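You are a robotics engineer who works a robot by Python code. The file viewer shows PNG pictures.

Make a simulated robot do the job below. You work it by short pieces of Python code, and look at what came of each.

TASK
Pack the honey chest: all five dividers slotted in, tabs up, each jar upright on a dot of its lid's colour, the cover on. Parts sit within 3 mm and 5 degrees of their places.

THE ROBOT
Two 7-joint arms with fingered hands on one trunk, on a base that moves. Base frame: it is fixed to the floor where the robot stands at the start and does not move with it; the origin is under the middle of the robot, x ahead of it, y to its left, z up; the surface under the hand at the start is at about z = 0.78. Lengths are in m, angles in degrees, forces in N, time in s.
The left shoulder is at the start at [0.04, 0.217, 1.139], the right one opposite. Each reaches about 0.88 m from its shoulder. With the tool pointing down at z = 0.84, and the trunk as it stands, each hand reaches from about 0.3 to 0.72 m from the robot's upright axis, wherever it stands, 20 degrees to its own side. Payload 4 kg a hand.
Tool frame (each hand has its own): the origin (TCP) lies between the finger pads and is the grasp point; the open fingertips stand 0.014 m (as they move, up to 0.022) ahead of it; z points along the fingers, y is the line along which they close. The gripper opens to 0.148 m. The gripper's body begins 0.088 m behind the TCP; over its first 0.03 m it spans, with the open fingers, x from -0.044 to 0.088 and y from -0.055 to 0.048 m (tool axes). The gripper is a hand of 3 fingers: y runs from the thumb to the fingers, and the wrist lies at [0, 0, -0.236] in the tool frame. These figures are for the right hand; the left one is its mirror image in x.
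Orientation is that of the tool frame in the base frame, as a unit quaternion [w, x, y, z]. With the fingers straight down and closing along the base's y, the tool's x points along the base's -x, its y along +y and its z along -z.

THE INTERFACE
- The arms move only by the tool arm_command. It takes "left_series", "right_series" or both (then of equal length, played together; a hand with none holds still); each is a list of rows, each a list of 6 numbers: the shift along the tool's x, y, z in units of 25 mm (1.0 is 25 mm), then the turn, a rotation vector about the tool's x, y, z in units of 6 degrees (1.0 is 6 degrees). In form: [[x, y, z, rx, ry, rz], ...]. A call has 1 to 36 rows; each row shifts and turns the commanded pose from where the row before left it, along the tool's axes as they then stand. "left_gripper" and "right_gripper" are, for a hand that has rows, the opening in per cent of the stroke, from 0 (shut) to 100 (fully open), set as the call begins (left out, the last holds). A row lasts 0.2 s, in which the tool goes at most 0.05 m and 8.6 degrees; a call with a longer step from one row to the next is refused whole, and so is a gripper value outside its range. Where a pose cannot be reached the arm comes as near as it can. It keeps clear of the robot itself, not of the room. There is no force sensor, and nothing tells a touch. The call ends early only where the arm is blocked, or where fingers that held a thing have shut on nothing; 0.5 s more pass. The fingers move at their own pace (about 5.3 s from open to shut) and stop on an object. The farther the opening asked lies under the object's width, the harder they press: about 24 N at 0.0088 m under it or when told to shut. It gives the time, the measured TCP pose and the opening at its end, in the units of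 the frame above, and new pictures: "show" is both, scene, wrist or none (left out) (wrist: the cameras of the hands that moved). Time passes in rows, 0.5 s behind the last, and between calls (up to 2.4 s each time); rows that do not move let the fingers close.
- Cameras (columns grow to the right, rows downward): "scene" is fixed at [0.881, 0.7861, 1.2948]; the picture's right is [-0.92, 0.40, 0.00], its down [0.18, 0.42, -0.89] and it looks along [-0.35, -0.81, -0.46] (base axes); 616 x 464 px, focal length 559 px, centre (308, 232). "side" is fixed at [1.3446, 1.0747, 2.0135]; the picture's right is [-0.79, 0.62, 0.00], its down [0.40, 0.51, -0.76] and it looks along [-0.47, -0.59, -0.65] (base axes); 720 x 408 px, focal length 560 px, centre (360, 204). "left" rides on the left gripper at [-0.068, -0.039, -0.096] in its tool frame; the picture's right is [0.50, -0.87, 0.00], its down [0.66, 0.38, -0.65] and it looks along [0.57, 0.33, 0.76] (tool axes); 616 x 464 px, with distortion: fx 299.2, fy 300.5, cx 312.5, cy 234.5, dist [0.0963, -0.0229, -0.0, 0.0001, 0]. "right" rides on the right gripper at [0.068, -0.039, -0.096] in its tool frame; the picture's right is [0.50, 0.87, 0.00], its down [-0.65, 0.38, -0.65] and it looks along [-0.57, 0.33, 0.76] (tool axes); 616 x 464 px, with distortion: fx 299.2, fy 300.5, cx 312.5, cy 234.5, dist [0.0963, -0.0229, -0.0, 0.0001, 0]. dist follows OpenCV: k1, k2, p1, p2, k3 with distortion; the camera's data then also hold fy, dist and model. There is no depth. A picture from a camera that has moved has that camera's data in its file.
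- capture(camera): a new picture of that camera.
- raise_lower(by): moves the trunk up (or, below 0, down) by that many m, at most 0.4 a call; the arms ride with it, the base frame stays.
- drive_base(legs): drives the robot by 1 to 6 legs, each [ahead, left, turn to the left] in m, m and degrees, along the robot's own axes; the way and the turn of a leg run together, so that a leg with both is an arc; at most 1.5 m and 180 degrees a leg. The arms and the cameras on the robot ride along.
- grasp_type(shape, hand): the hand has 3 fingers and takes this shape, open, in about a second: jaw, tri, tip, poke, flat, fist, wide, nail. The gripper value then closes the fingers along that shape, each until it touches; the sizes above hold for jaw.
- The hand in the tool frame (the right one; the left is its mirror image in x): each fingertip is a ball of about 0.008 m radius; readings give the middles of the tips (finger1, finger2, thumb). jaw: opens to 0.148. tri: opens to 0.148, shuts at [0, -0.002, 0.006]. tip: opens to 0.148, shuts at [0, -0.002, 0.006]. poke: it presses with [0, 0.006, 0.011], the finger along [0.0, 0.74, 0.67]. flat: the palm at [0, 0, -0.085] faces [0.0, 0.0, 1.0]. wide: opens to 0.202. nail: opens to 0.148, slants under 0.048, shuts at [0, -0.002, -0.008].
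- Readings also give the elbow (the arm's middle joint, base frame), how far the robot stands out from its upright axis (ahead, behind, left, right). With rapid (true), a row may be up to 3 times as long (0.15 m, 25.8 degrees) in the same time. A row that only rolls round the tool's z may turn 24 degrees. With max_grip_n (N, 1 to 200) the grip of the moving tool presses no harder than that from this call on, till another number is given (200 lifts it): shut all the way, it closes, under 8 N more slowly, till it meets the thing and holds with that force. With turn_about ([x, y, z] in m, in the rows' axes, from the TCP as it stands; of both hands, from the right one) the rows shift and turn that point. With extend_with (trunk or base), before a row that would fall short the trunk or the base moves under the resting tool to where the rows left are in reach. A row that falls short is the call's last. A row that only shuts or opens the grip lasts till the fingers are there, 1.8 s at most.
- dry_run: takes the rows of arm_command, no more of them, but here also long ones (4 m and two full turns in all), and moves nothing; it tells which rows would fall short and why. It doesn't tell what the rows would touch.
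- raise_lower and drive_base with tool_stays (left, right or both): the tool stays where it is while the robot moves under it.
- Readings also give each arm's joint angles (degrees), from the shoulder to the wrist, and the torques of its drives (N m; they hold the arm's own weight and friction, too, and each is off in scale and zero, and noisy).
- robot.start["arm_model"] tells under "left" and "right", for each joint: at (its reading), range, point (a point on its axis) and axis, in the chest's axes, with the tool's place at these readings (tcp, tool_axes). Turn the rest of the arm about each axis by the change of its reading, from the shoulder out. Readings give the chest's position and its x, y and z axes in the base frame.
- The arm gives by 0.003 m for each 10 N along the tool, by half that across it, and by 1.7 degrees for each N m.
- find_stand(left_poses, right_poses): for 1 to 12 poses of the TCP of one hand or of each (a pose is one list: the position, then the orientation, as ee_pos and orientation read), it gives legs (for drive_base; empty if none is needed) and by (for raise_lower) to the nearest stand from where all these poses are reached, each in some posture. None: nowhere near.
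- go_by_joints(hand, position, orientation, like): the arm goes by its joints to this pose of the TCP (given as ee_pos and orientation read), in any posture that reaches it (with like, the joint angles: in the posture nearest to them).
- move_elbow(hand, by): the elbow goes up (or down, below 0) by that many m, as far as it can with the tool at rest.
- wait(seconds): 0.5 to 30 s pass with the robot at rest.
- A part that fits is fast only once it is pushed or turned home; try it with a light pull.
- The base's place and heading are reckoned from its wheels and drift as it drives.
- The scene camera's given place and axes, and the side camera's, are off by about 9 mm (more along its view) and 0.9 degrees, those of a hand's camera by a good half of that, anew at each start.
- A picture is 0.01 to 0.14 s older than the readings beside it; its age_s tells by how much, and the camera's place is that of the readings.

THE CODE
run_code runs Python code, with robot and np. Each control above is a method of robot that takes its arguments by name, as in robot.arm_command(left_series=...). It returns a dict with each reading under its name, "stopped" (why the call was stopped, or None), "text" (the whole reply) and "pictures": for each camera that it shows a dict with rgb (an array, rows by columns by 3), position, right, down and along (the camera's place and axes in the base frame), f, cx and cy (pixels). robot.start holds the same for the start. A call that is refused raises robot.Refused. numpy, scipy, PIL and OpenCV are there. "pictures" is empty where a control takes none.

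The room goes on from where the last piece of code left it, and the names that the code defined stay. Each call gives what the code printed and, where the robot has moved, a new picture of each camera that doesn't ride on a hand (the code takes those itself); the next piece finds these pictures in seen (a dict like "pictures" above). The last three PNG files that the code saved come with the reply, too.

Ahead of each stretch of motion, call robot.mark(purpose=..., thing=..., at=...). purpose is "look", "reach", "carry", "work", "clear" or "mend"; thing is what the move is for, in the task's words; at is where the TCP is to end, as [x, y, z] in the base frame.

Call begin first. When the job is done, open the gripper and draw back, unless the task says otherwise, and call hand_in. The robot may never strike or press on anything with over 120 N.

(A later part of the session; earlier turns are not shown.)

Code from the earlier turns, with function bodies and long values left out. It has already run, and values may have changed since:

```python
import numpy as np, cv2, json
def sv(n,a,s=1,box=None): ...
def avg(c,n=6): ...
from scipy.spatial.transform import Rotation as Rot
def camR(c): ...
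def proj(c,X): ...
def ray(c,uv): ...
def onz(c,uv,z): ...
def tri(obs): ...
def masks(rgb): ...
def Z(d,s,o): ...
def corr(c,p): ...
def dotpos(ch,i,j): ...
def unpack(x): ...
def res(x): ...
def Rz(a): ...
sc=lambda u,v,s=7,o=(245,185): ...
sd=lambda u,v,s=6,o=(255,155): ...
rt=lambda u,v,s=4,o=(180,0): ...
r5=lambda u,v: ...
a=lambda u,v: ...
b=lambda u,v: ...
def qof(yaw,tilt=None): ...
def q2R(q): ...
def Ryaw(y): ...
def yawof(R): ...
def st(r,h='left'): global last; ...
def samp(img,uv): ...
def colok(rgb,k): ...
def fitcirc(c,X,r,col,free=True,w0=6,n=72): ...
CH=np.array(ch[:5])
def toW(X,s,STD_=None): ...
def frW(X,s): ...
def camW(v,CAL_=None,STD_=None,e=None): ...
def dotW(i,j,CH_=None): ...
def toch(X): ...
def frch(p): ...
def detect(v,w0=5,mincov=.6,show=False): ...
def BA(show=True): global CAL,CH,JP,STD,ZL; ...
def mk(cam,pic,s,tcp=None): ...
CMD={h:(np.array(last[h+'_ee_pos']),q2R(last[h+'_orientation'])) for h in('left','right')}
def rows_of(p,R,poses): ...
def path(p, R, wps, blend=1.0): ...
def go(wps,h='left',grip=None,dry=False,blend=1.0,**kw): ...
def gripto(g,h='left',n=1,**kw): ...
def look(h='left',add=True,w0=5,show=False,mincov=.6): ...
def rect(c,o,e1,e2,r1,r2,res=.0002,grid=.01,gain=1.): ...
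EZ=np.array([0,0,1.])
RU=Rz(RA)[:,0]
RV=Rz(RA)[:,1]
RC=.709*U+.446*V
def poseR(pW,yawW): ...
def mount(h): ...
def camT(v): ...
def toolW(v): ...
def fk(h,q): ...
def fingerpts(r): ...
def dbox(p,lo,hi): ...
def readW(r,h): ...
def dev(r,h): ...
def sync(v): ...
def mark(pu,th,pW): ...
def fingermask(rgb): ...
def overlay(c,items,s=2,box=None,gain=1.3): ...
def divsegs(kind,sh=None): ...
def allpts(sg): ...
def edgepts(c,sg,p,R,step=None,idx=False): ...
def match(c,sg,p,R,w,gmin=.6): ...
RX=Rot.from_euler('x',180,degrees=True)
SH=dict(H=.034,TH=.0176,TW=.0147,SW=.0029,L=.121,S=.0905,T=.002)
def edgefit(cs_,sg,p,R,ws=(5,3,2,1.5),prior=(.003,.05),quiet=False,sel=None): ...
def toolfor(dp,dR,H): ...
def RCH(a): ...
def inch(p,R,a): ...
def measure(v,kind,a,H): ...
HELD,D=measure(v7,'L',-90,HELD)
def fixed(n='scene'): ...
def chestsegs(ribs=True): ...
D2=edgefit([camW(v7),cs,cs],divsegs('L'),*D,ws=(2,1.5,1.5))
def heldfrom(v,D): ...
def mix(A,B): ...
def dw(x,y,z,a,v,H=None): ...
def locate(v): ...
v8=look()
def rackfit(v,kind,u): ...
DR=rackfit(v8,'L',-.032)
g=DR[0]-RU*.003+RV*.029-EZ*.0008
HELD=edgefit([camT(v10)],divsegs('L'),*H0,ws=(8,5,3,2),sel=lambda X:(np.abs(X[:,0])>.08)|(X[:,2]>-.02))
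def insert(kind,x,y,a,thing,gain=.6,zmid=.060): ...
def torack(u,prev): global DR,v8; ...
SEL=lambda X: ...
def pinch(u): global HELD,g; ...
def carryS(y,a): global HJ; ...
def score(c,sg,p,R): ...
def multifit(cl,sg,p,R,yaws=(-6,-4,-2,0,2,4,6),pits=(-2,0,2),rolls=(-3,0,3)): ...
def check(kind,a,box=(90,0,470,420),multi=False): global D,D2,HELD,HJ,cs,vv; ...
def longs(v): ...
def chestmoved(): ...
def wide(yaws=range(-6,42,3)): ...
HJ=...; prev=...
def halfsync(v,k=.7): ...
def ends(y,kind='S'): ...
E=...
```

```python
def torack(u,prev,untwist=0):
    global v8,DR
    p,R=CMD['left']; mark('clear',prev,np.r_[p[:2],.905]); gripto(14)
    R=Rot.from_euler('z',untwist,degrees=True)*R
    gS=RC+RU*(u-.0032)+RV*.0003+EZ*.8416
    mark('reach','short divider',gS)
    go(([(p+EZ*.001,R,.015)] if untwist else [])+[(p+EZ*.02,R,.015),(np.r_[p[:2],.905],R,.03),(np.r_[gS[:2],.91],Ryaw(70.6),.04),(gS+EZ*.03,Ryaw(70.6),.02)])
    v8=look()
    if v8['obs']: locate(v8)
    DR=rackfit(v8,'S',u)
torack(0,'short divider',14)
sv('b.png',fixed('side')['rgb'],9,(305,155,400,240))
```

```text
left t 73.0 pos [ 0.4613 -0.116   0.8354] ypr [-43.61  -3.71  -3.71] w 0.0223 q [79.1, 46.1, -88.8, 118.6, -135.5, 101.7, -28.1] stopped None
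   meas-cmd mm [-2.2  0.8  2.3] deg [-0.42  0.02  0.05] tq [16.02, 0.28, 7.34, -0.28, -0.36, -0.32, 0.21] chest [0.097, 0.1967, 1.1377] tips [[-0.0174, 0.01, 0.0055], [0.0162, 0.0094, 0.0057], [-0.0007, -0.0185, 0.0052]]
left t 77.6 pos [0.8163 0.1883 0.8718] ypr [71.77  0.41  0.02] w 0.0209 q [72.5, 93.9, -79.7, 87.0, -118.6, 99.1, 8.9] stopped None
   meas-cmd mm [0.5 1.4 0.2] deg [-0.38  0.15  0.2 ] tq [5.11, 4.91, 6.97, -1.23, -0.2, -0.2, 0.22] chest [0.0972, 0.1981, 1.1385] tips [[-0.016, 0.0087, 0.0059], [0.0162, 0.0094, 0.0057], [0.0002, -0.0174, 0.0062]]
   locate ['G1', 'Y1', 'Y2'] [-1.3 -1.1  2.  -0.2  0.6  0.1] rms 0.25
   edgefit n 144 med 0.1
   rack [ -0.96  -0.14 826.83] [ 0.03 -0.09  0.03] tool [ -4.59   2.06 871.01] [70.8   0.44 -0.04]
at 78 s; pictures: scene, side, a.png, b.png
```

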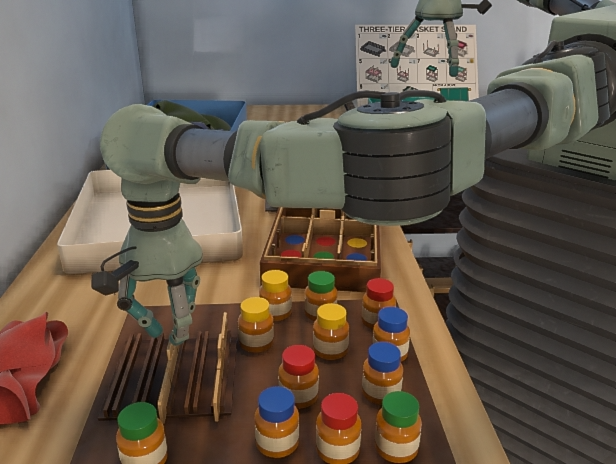

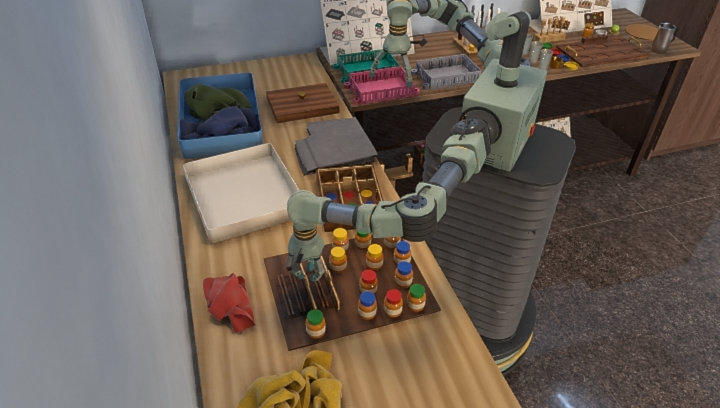

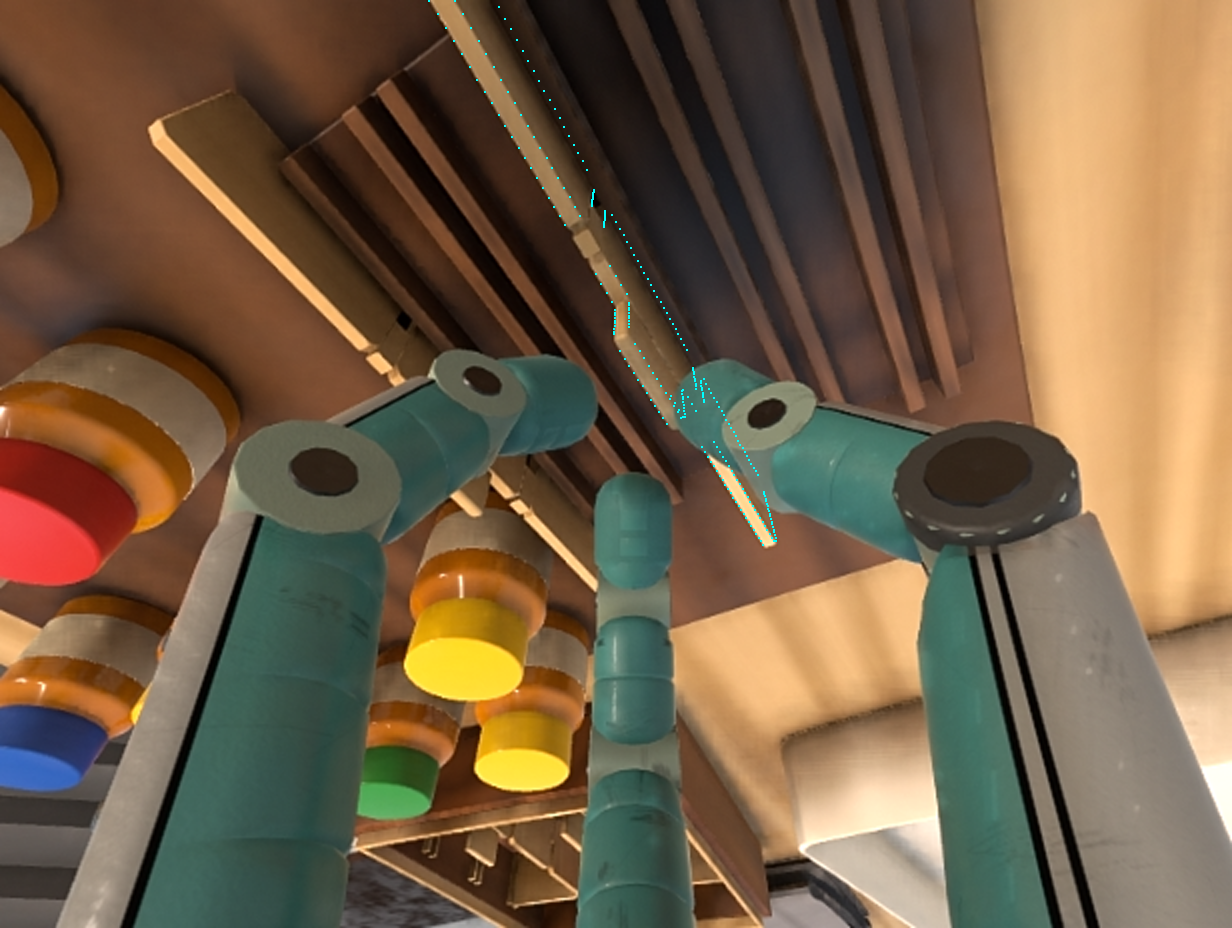

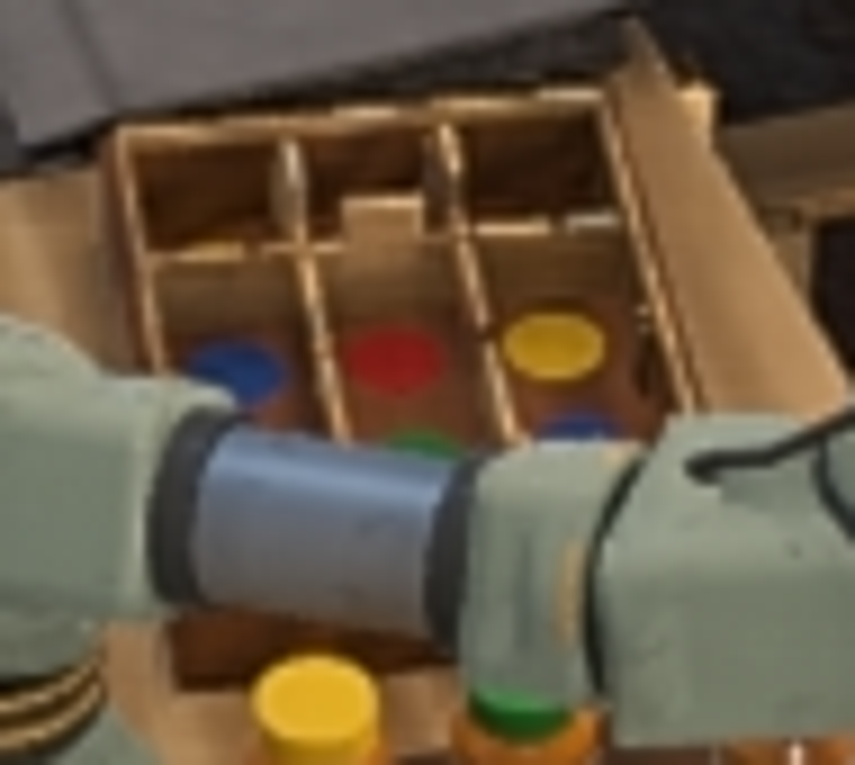

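```python
pinch(0)
```

```text
edgefit n 145 med 0.11
[ -0.9239  -0.0573 826.9943]
left t 79.0 pos [0.8143 0.1881 0.8416] ypr [71.7  -0.07  0.09] w 0.0209 q [69.9, 92.8, -82.3, 86.5, -116.1, 92.8, 12.2] stopped None
   meas-cmd mm [-1.   1.4  0. ] deg [0.09 0.07 0.13] tq [5.21, 5.57, 6.95, -1.27, -0.16, -0.19, 0.26] chest [0.0972, 0.1981, 1.1385] tips [[-0.016, 0.0087, 0.0059], [0.0162, 0.0094, 0.0057], [0.0002, -0.0174, 0.0062]]
   edgefit n 183 med 0.13
[-0.3511 -3.618  15.4459] [0.1584 0.2737 0.0997]
left t 80.6 pos [0.8144 0.188  0.8416] ypr [71.7  -0.07  0.09] w 0.0038 q [69.9, 92.8, -82.3, 86.6, -116.1, 92.7, 12.2] stopped None
   meas-cmd mm [-0.9  1.3  0. ] deg [0.09 0.07 0.13] tq [5.67, 6.02, 7.26, -1.58, -0.26, -0.03, 0.22] chest [0.0972, 0.1981, 1.1385] tips [[-0.006, 0.005, 0.0051], [0.0056, 0.0049, 0.0057], [-0.0004, -0.0113, 0.0061]]
   edgefit n 151 med 0.11
[-0.639  -2.8574 13.9501] [0.271  0.8269 0.0956]
at 81 s; pictures: scene, side, a.png
```

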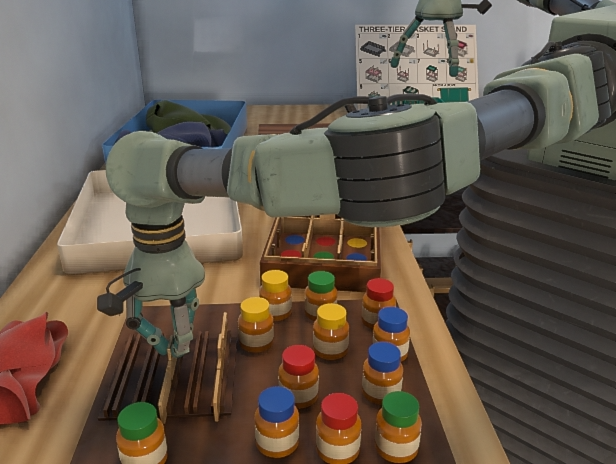

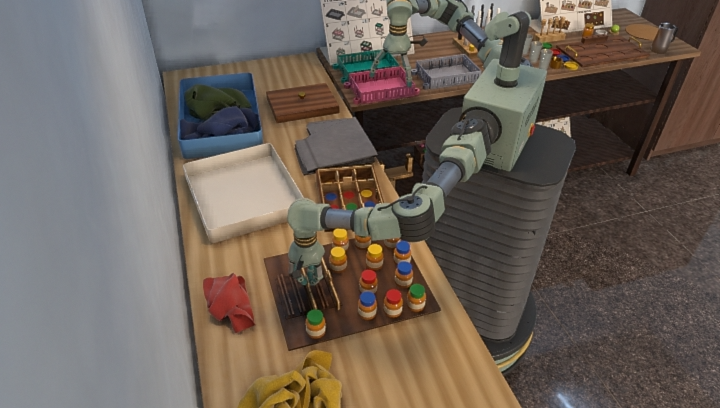

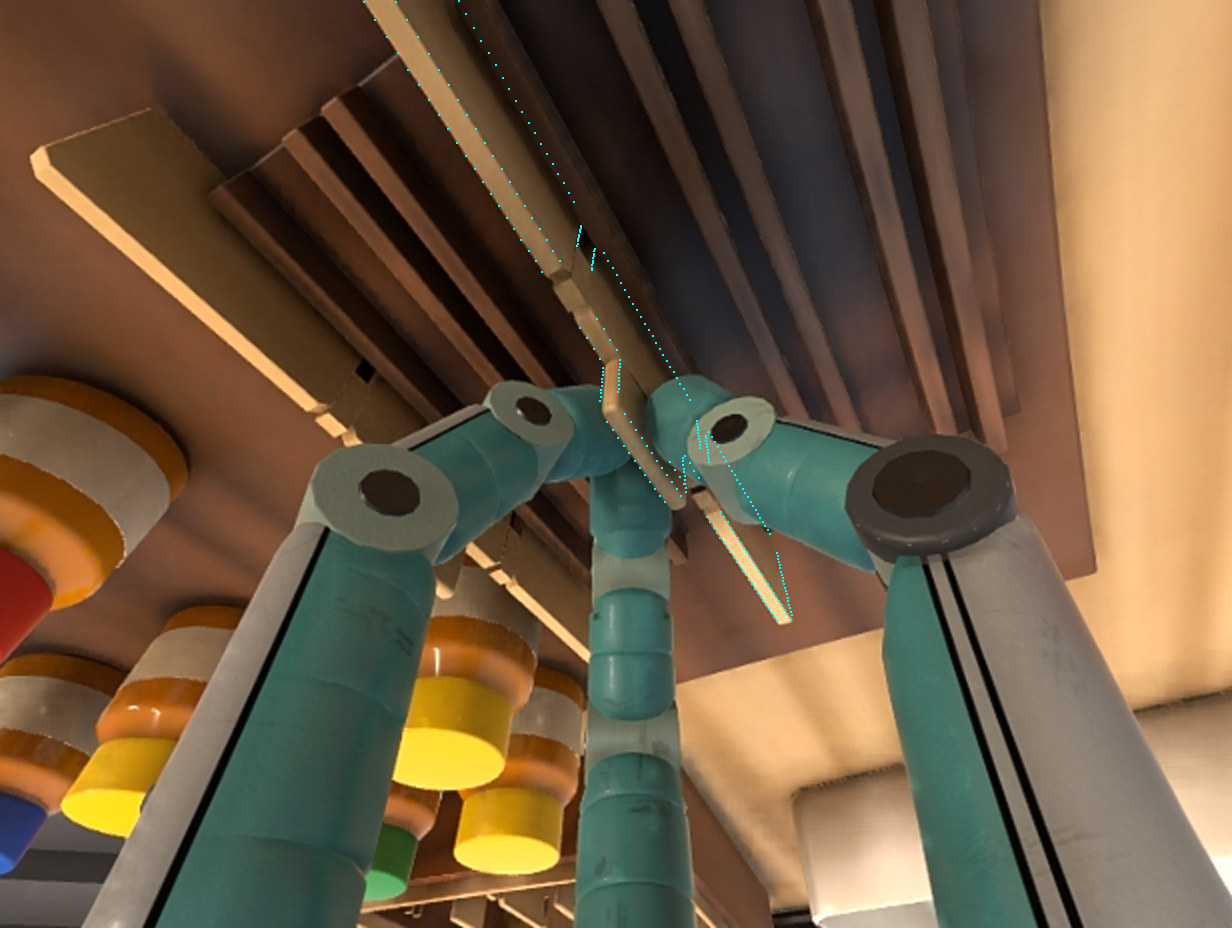

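```python
def carryS(y,a):
    global HJ
    HJ=(np.array([HELD[0][0],-.0028,.014]),RX)
    t=dw(0,y,.091,a,.015); mark('carry','short divider',dw(0,y,.034,a,0)[0])
    go([(g+EZ*.025,Ryaw(70.6),.01),(g+EZ*.10,Ryaw(70.6),.025),(np.r_[t[0][:2],.94],t[1],.035),t])
    check('S',a,multi=True); return ends(y)
E=carryS(0,180)
```

```text
left t 85.6 pos [ 0.4871 -0.0622  0.8959] ypr [-27.66   0.11  -0.03] w 0.004 q [79.8, 53.3, -77.8, 123.9, -133.3, 119.0, -23.7] stopped None
   meas-cmd mm [-2.9 -0.1  1.7] deg [0.03 0.11 0.1 ] tq [13.61, 0.63, 6.77, -0.84, -0.35, -0.2, 0.26] chest [0.0964, 0.197, 1.1391] tips [[-0.006, 0.005, 0.0051], [0.0055, 0.0051, 0.0047], [-0.0004, -0.0113, 0.0061]]
   locate ['d01', 'd10', 'd11', 'd21', 'd22', 'd31', 'd32', 'G1'] [ 0.7 -0.7 -0.2 -0.8 -0.  -0.4] rms 0.21
   scores [332, 332, 332, 332, 332, 332]
   edgefit n 204 med 0.12
   held [-1.39 -2.87 12.09] [-5.09  1.7  -0.41]
   hand  chest mm [ 0.47 -0.32 92.98]  rot [4.94 1.9  0.47]
   joint chest mm [ 0.53 -0.46 93.45]  rot [5.   1.84 0.44]
   bottom corners [[89.9, 3.4, 56.6], [-91.0, 1.7, 62.4]]
at 86 s; pictures: scene, side, a.png, b.png
```

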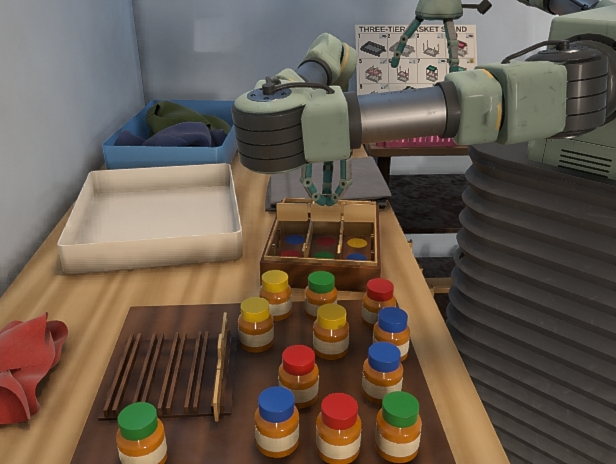

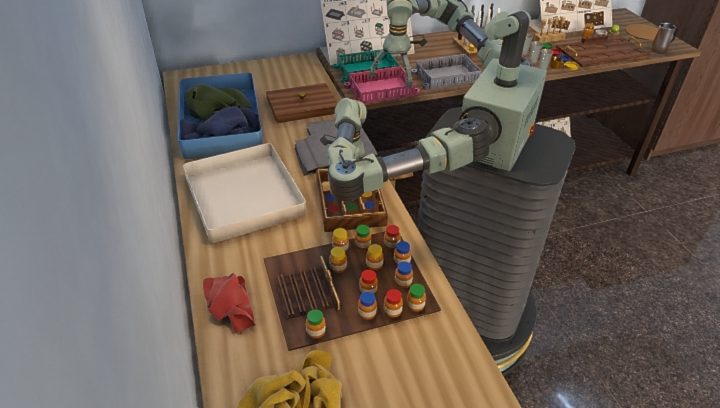

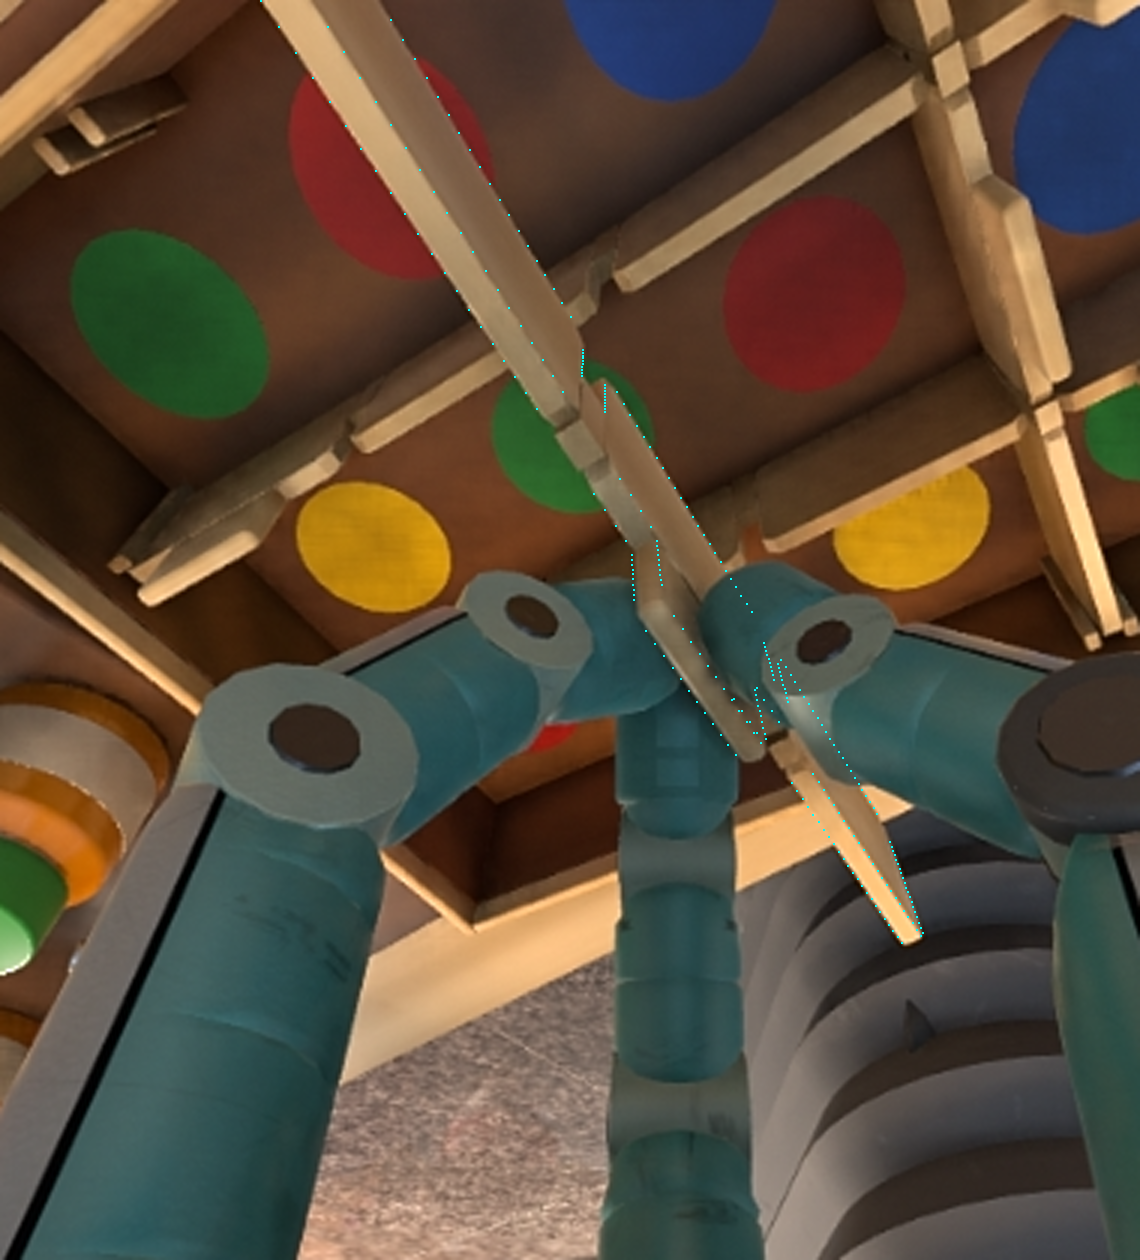

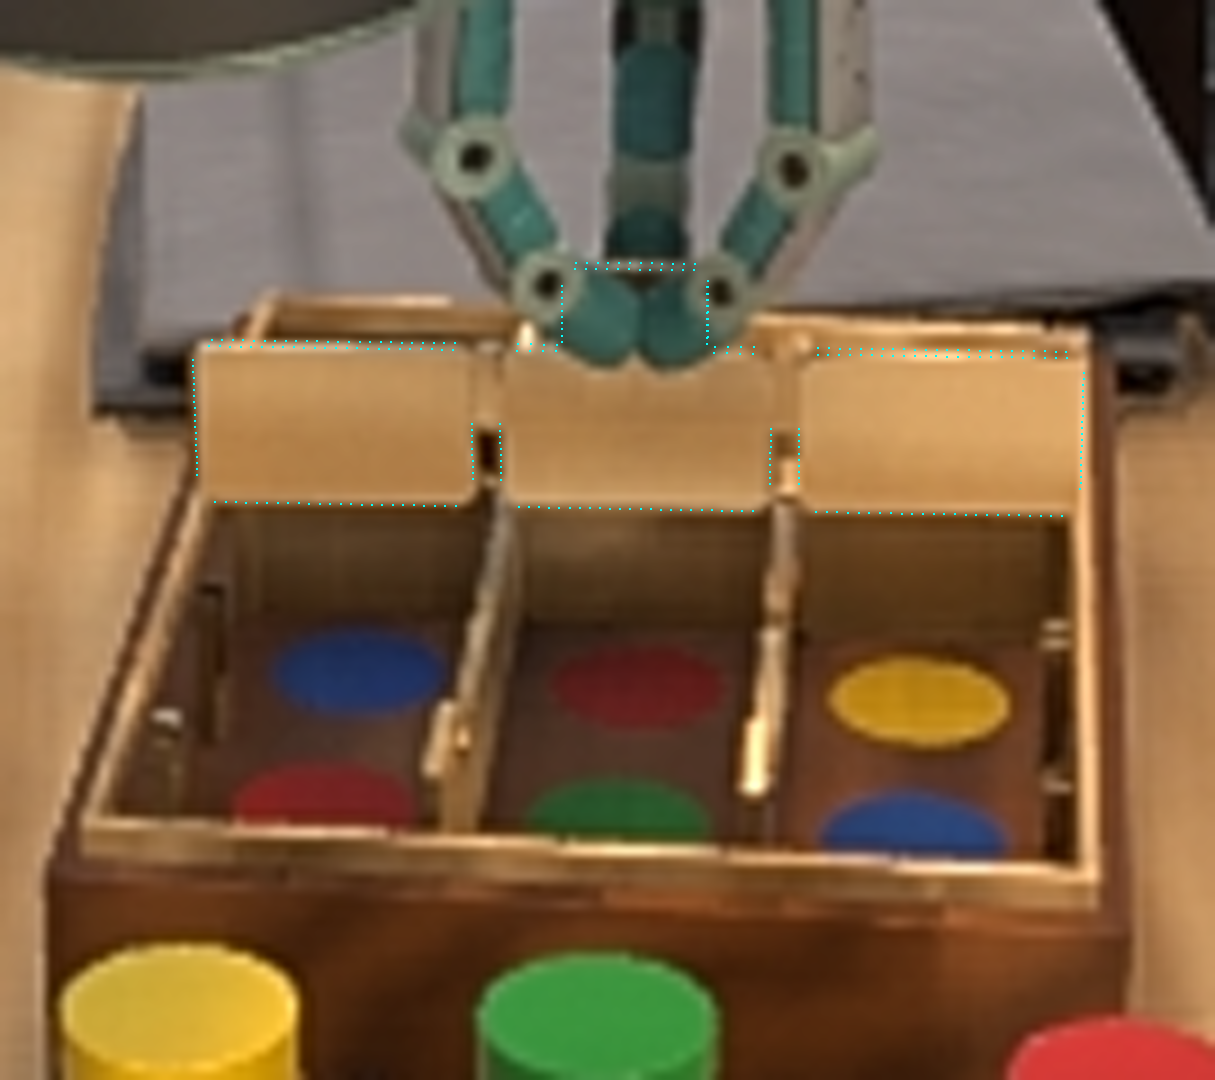

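```python
def lowerS(y,a,x=.0002):
    halfsync(vv,.8); go([dw(x,y,.085,a,.003)],blend=.8)
    check('S',a,multi=True); E=ends(y)
    if not(abs(E[:,0].mean())<1.3 and np.abs(E[:,1]).max()<2 and abs(E[0,2]-E[1,2])<2.5): print('not lined up'); return
    halfsync(vv,.6); go([dw(x,y,.083,a,.002),dw(x,y,.072,a,.005)],blend=.6); check('S',a); E=ends(y)
    if not(abs(E[:,0].mean()-x*1000)<.9 and np.abs(E[:,1]).max()<1.1 and abs(E[0,1]-E[1,1])<1.1 and abs(E[0,2]-E[1,2])<2): print('not lined up 2'); return
    return insert('S',x,y,a,'short divider')
print(lowerS(0,180))
```

```text
sync mm [-0.4 -0.2  0.5] [-0.02  0.16  0.04]
left t 87.2 pos [ 0.4889 -0.061   0.8876] ypr [-27.97  -1.72  -5.01] w 0.0036 q [76.0, 56.6, -75.2, 127.7, -134.7, 113.2, -21.1] stopped None
   meas-cmd mm [-0.8 -0.4  1.6] deg [ 0.07 -0.02  0.13] tq [12.84, 2.04, 7.09, -0.22, -0.27, -0.26, 0.23] chest [0.0964, 0.1972, 1.1391] tips [[-0.006, 0.005, 0.0051], [0.0076, 0.0056, 0.0048], [-0.0004, -0.0113, 0.0061]]
   locate ['d01', 'd11', 'd21', 'd22', 'd31', 'd32', 'G1'] [ 0.9 -0.4  0.2  1.7  0.  -0.4] rms 0.23
   scores [333, 333, 333, 333, 333, 332]
   edgefit n 193 med 0.11
   held [-1.32 -2.94 12.08] [-4.78  1.   -0.76]
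   hand  chest mm [ 0.62 -0.32 84.43]  rot [-0.28 -0.76  0.47]
   joint chest mm [ 0.72 -0.39 84.74]  rot [-0.22 -0.64  0.48]
   bottom corners [[91.6, 0.3, 51.7], [-89.4, -1.3, 49.6]]
   sync mm [ 0.4 -0.6 -0.4] [0.11 0.02 0.11]
left t 88.8 pos [ 0.4885 -0.0589  0.8744] ypr [-28.34  -1.04  -4.58] w 0.0036 q [74.4, 56.3, -75.9, 127.0, -135.2, 111.9, -21.3] stopped None
   meas-cmd mm [-1.5  1.9  1.4] deg [ 0.13 -0.12  0.14] tq [12.63, 1.33, 6.83, -0.74, -0.33, -0.24, 0.2] chest [0.0964, 0.1972, 1.1391] tips [[-0.006, 0.005, 0.0051], [0.0074, 0.0046, 0.0064], [-0.0004, -0.0113, 0.0061]]
   locate ['d01', 'd11', 'd22', 'd32'] [ 0.5 -0.9 -0.5 -0.2 -0.  -1. ] rms 0.1
   edgefit n 450 med 0.17
   edgefit n 196 med 0.1
   held [-1.25 -2.95 12.07] [-4.8   0.96 -0.76]
   hand  chest mm [-0.79 -0.49 71.66]  rot [ 0.1  -0.58 -0.1 ]
   joint chest mm [-0.81 -0.42 71.34]  rot [ 0.1  -0.12 -0.  ]
   bottom corners [[89.8, -0.4, 37.8], [-91.2, -0.3, 37.0]]
left t 90.2 pos [ 0.4883 -0.0602  0.8606] ypr [-28.34  -1.04  -4.58] w 0.0036 q [72.9, 56.4, -76.4, 126.6, -136.2, 110.5, -21.1] stopped None
   meas-cmd mm [-2.2  0.6 -0.9] deg [ 0.13 -0.12  0.14] tq [12.87, 1.4, 6.51, -0.02, -0.38, -0.27, 0.21] chest [0.0964, 0.1972, 1.1391] tips [[-0.006, 0.005, 0.0051], [0.0074, 0.0046, 0.0064], [-0.0004, -0.0113, 0.0061]]
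   locate ['d01', 'd11', 'd22', 'd32'] [ 1.1 -1.4 -0.4 -0.3 -0.   0.3] rms 0.09
   edgefit n 456 med 0.17
   edgefit n 200 med 0.09
   held [-1.08 -2.81 12.53] [-4.68  0.73 -0.72]
   hand  chest mm [ 0.66  0.37 59.89]  rot [ 0.15 -0.26  0.  ]
   joint chest mm [ 0.49  0.48 59.4 ]  rot [ 0.11 -0.27  0.  ]
left t 91.6 pos [ 0.4899 -0.0601  0.8355] ypr [-28.48  -1.02  -4.47] w 0.0042 q [69.6, 56.1, -77.5, 125.4, -138.3, 107.3, -20.5] stopped None
   meas-cmd mm [-0.6  0.7  1.6] deg [ 0.24 -0.16 -0.  ] tq [12.61, 3.1, 6.35, -1.01, -0.83, -0.47, 0.15] chest [0.0961, 0.1974, 1.1391] tips [[-0.006, 0.005, 0.0051], [0.0068, 0.0056, 0.0045], [-0.0004, -0.0113, 0.0061]]
   locate ['d22', 'd32'] [ 1.1 -2.6 -0.1 -0.1 -0.1 -0.4] rms 0.06
   edgefit n 457 med 0.18
   edgefit n 206 med 0.11
   held [-0.94 -2.9  12.36] [-5.09  0.81 -0.78]
   hand  chest mm [ 0.73  0.1  34.7 ]  rot [ 0.47 -0.38 -0.08]
   joint chest mm [ 0.75  0.13 34.56]  rot [ 0.46 -0.13 -0.03]
True
at 92 s; pictures: scene, side, a.png, b.png
```

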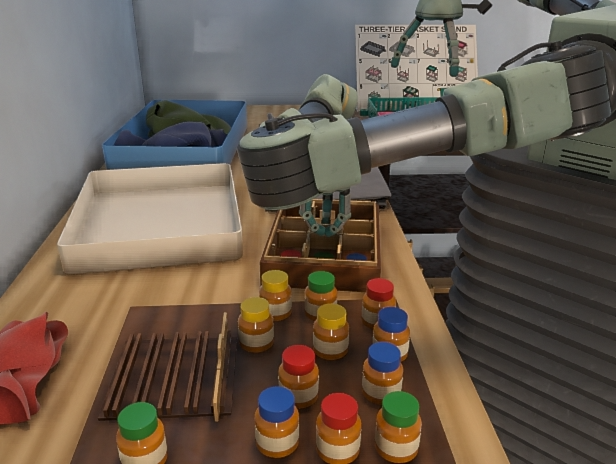

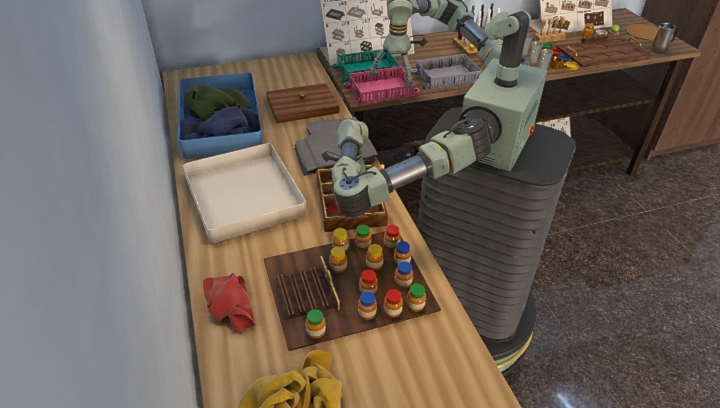

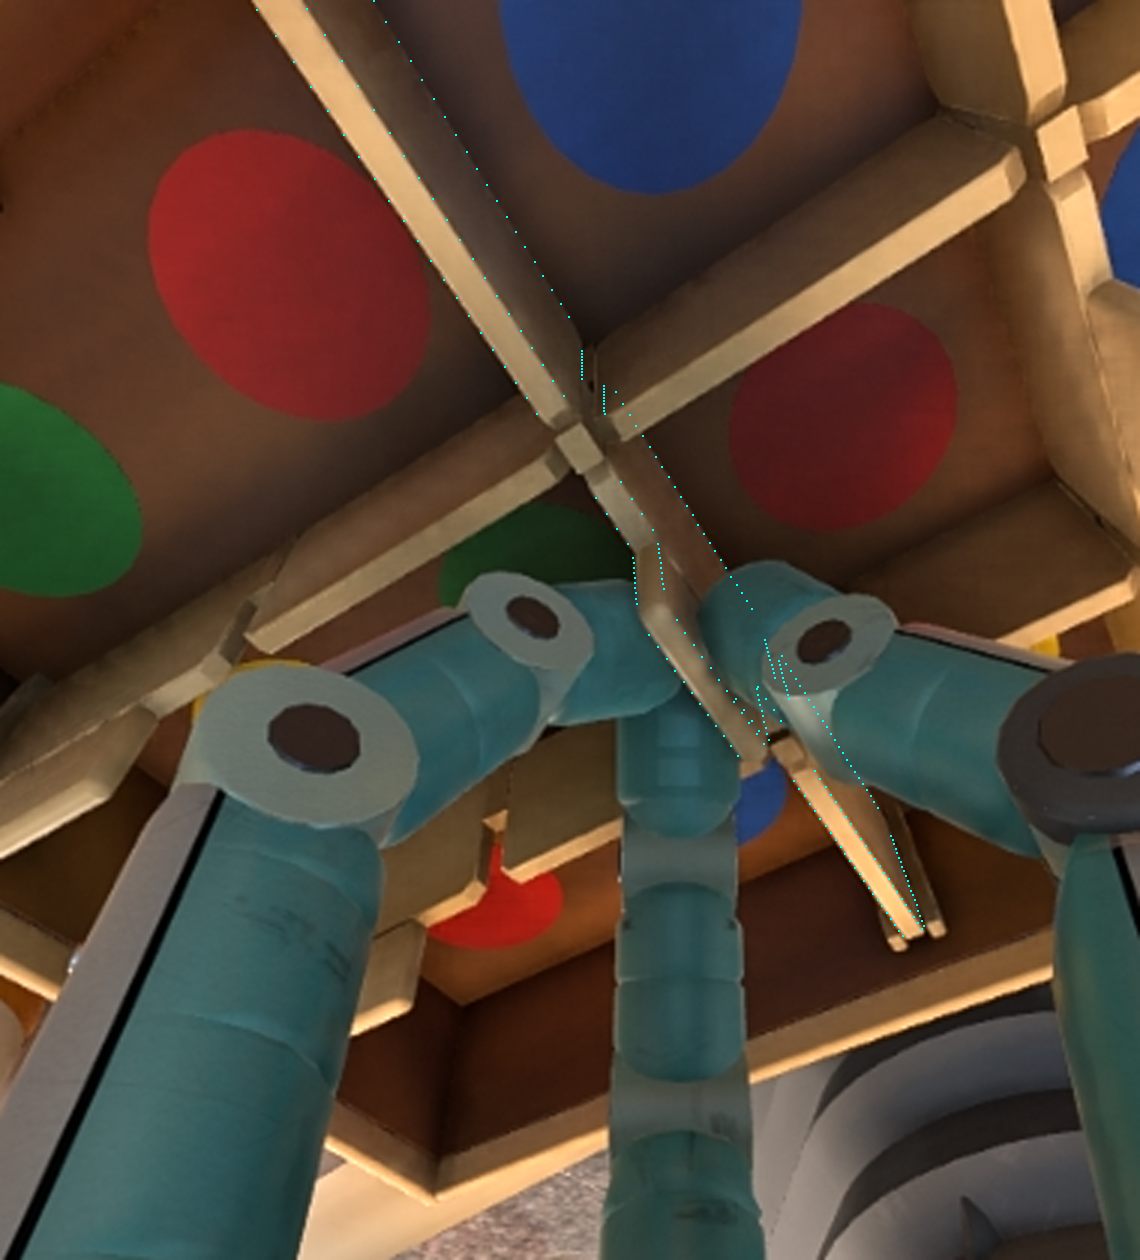

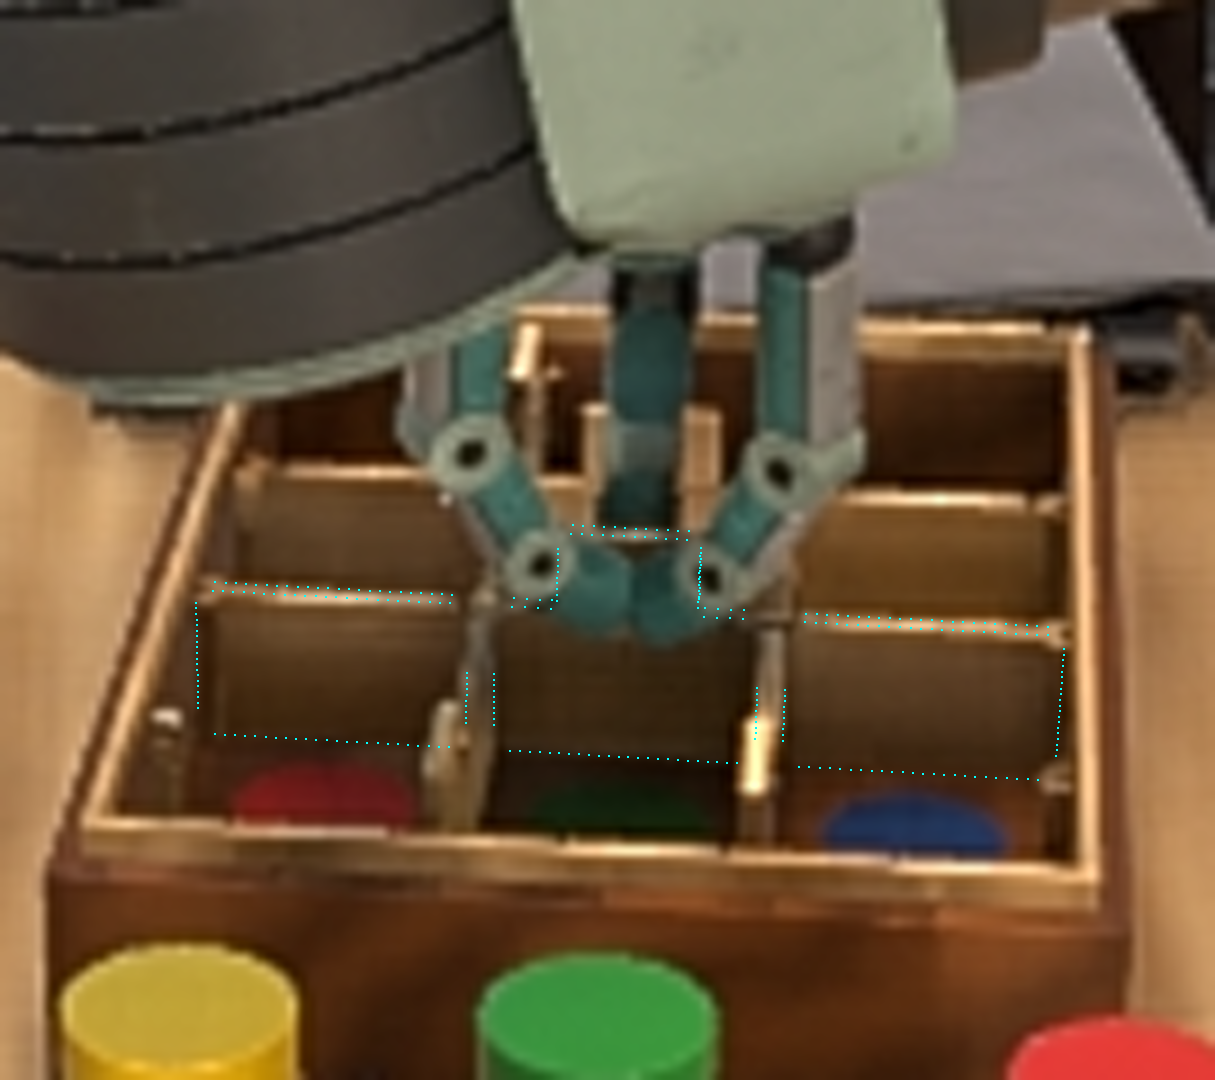

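```python
print(last['left_elbow'])
torack(-.064,'short divider'); pinch(-.064); print(last['left_elbow'])
HJ=(np.array([HELD[0][0],-.0028,.014]),RX); t=dw(0,.061,.091,0,.015)
go([(g+EZ*.025,Ryaw(70.6),.01),(g+EZ*.10,Ryaw(70.6),.025),(np.r_[t[0][:2],.94],t[1],.035),t,dw(0,.061,.034,6,.03)],dry=True)
```

```text
[0.6555, 0.1848, 1.0635]
left t 92.7 pos [ 0.491  -0.062   0.8339] ypr [-28.45  -1.02  -4.47] w 0.0195 q [69.5, 56.2, -77.5, 125.3, -138.4, 107.2, -20.6] stopped None
   meas-cmd mm [ 0.4 -1.3  0. ] deg [ 0.24 -0.16  0.03] tq [13.28, 2.87, 6.75, 0.12, -0.26, -0.17, 0.16] chest [0.0964, 0.1972, 1.1391] tips [[-0.0144, 0.009, 0.0063], [0.0151, 0.01, 0.005], [-0.0003, -0.0186, 0.0064]]
left t 97.1 pos [0.7547 0.2079 0.8716] ypr [71.36 -0.16  0.03] w 0.0198 q [69.6, 101.4, -79.6, 104.1, -117.3, 95.3, 20.0] stopped None
   meas-cmd mm [-0.4  0.8 -0. ] deg [ 0.16 -0.03 -0.22] tq [2.94, 6.38, 7.22, -1.22, -0.2, -0.18, 0.26] chest [0.0966, 0.1977, 1.1383] tips [[-0.0144, 0.009, 0.0063], [0.0154, 0.0096, 0.0064], [-0.0003, -0.0186, 0.0064]]
   locate ['G1', 'R2'] [-0.  -0.6  0.5 -0.1  0.2  0.1] rms 0.02
   edgefit n 149 med 0.09
   rack [-65.38  -0.02 825.73] [-0.01 -0.06 -0.02] tool [-68.25  -1.41 872.3 ] [70.51 -0.02  0.  ]
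   edgefit n 149 med 0.12
[-65.0532   0.5433 826.9929]
left t 98.5 pos [0.7549 0.2086 0.8421] ypr [71.36 -0.16  0.03] w 0.0198 q [68.1, 100.5, -83.9, 103.1, -115.6, 88.1, 22.9] stopped None
   meas-cmd mm [0.3 1.1 0.5] deg [ 0.16 -0.03 -0.22] tq [3.09, 5.87, 6.96, -1.69, -0.17, -0.18, 0.24] chest [0.0967, 0.1976, 1.1382] tips [[-0.0144, 0.009, 0.0063], [0.0154, 0.0096, 0.0064], [-0.0003, -0.0186, 0.0064]]
   edgefit n 184 med 0.16
[ 1.3588 -2.459  17.4995] [ 0.1896 -0.6952  0.1008]
   edgefit n 183 med 0.18
[ 1.3956 -2.4544 17.5369] [ 0.2911 -0.9214  0.1671]
[0.6211, 0.4431, 1.1535]
23 every row is in reach
left fingertips at the last pose, as now bent (base frame): [[0.498, -0.015, 0.831], [0.527, -0.027, 0.831], [0.522, 0.005, 0.831]]
at 98 s; pictures: scene, side, a.png
```

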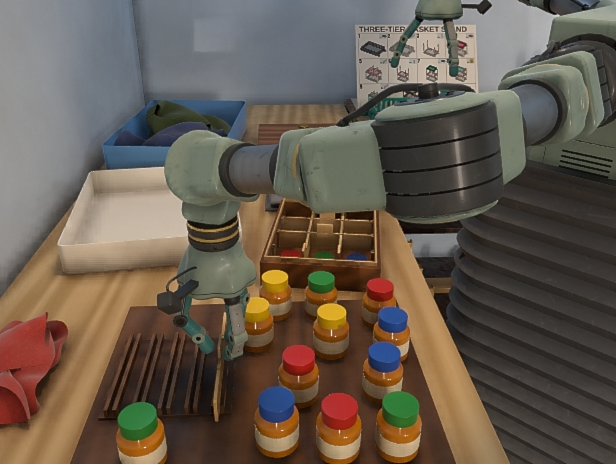

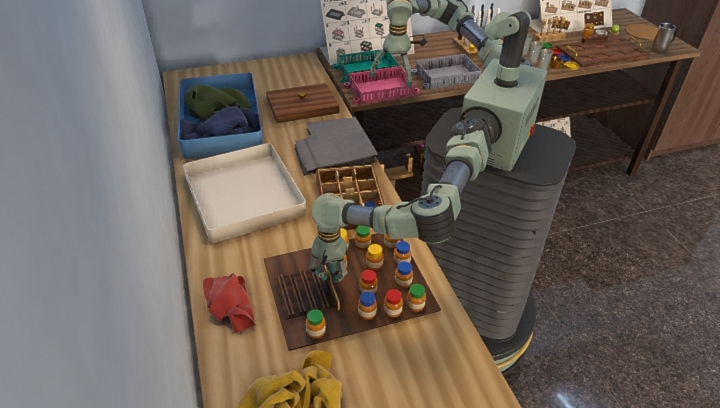

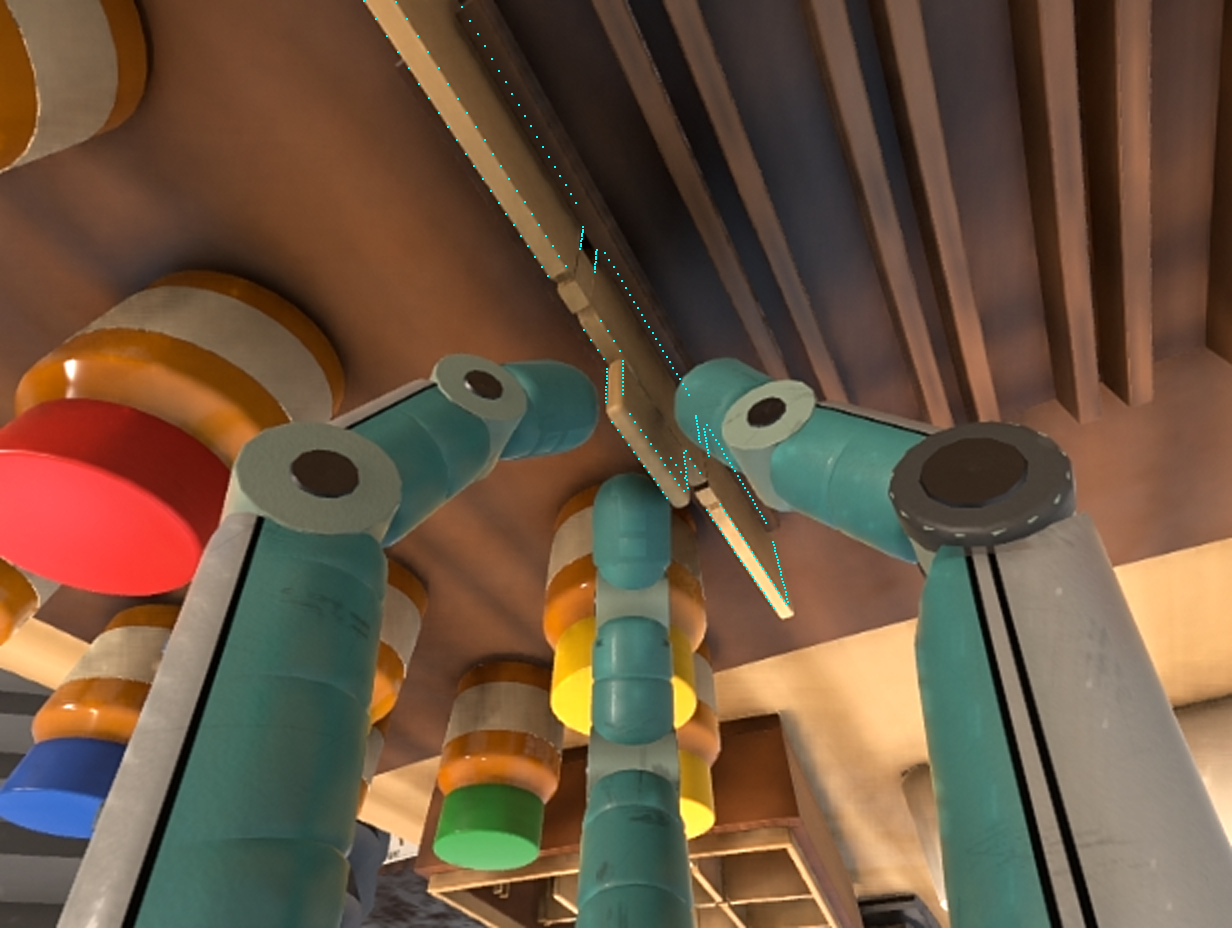

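```python
r=gripto(0)
v10=look(add=False); HELD=edgefit([camT(v10)],divsegs('S'),[.0005,-.0028,.015],RX,ws=(8,5,3,2),sel=SEL); print(HELD[0]*1000,np.degrees((HELD[1]*RX).as_rotvec()))
if .002<r['left_width']<.007: E=carryS(.061,0); print(last['left_elbow'])
```

```text
left t 100.1 pos [0.7549 0.2086 0.8422] ypr [71.36 -0.16  0.03] w 0.006 q [68.2, 100.5, -83.9, 103.1, -115.6, 88.0, 22.9] stopped None
   meas-cmd mm [0.3 1.1 0.6] deg [ 0.16 -0.03 -0.22] tq [3.38, 6.14, 7.07, -1.37, -0.26, -0.1, 0.2] chest [0.0966, 0.1977, 1.1383] tips [[-0.0065, 0.0038, 0.0053], [0.0052, 0.0043, 0.005], [0.0001, -0.0116, 0.0054]]
   edgefit n 152 med 0.16
[ 0.6263 -2.9107 15.3568] [-1.0569 -1.2552  0.0158]
left t 104.7 pos [ 0.5161 -0.0126  0.8951] ypr [151.98  -0.03  -0.11] w 0.006 q [67.7, 60.9, -63.2, 129.4, -139.8, 128.1, 146.3] stopped None
   meas-cmd mm [0.3 0.4 0.9] deg [ 0.11 -0.03 -0.26] tq [11.62, 3.89, 6.21, -0.9, -0.29, -0.16, 0.23] chest [0.0963, 0.1974, 1.139] tips [[-0.0065, 0.0043, 0.0056], [0.0075, 0.0046, 0.005], [0.0001, -0.0116, 0.0054]]
Traceback (most recent call last):
  File "code34", line 14, in check
    vv=look(); locate(vv); cs=fixed(); cw=camW(vv); p,R=toolW(vv); sg=divsegs(kind); D0=(p+R.apply(HJ[0]),R*HJ[1])
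               ~~~~~~^^^^
  File "code23", line 10, in locate
    o=least_squares(lambda e:np.r_[((proj(camW(v,e=e),X)-uv)/sg).ravel(),e[:3]/.0015,e[3:]/.002],np.zeros(6),x_scale=.001); v['e']=o.x
  File "code23", line 10, in <lambda>
    o=least_squares(lambda e:np.r_[((proj(camW(v,e=e),X)-uv)/sg).ravel(),e[:3]/.0015,e[3:]/.002],np.zeros(6),x_scale=.001); v['e']=o.x
                                     ~~~~^^^^^^^^^^^^^^^
  File "code3", line 9, in proj
    X=np.asarray(X,float); p=(X-c['position'])@camR(c).T
                              ~^~~~~~~~~~~~~~
ValueError: operands could not be broadcast together with shapes (0,) (3,)
at 105 s; pictures: scene, side
```

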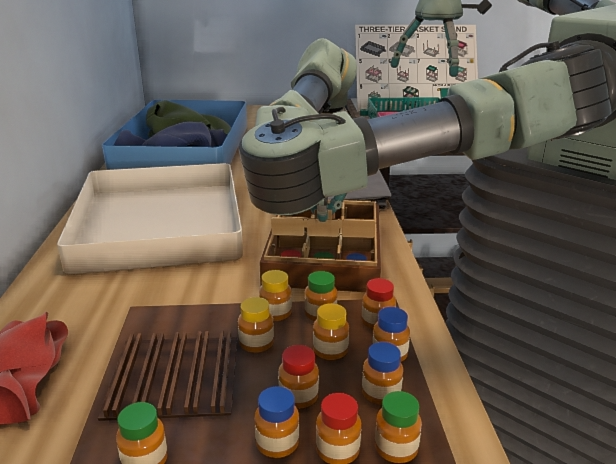

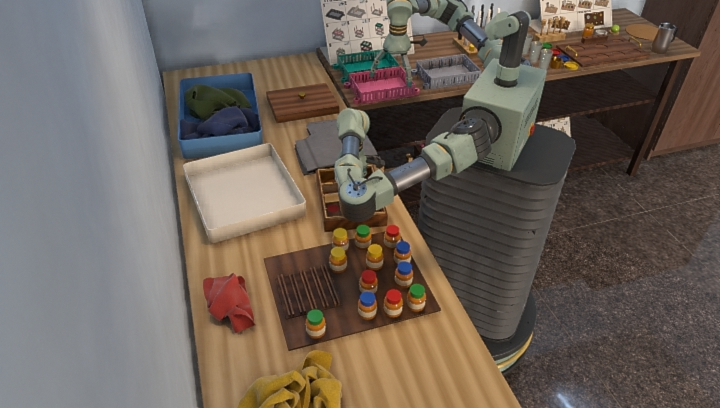

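```python
print(last['left_elbow']); detect(vv,w0=10,show=True)
sv('a.png',overlay(camW(vv),[(chestsegs(),CH[:3],RCH(0))],2))
```

```text
[0.6645, 0.217, 1.0738]
0 0 [-0.3491 -0.1755] 18.82 0.4
1 1 [-0.0526  0.4433] 19.33 0.39
2 0 [-0.5924 -0.0931] 18.92 0.56
2 1 [-0.399   0.1121] 18.98 0.49
3 0 [-0.8011 -0.0609] 18.96 0.4
3 1 [-0.6684  0.0215] 18.93 0.57
at 105 s; pictures: a.png
```

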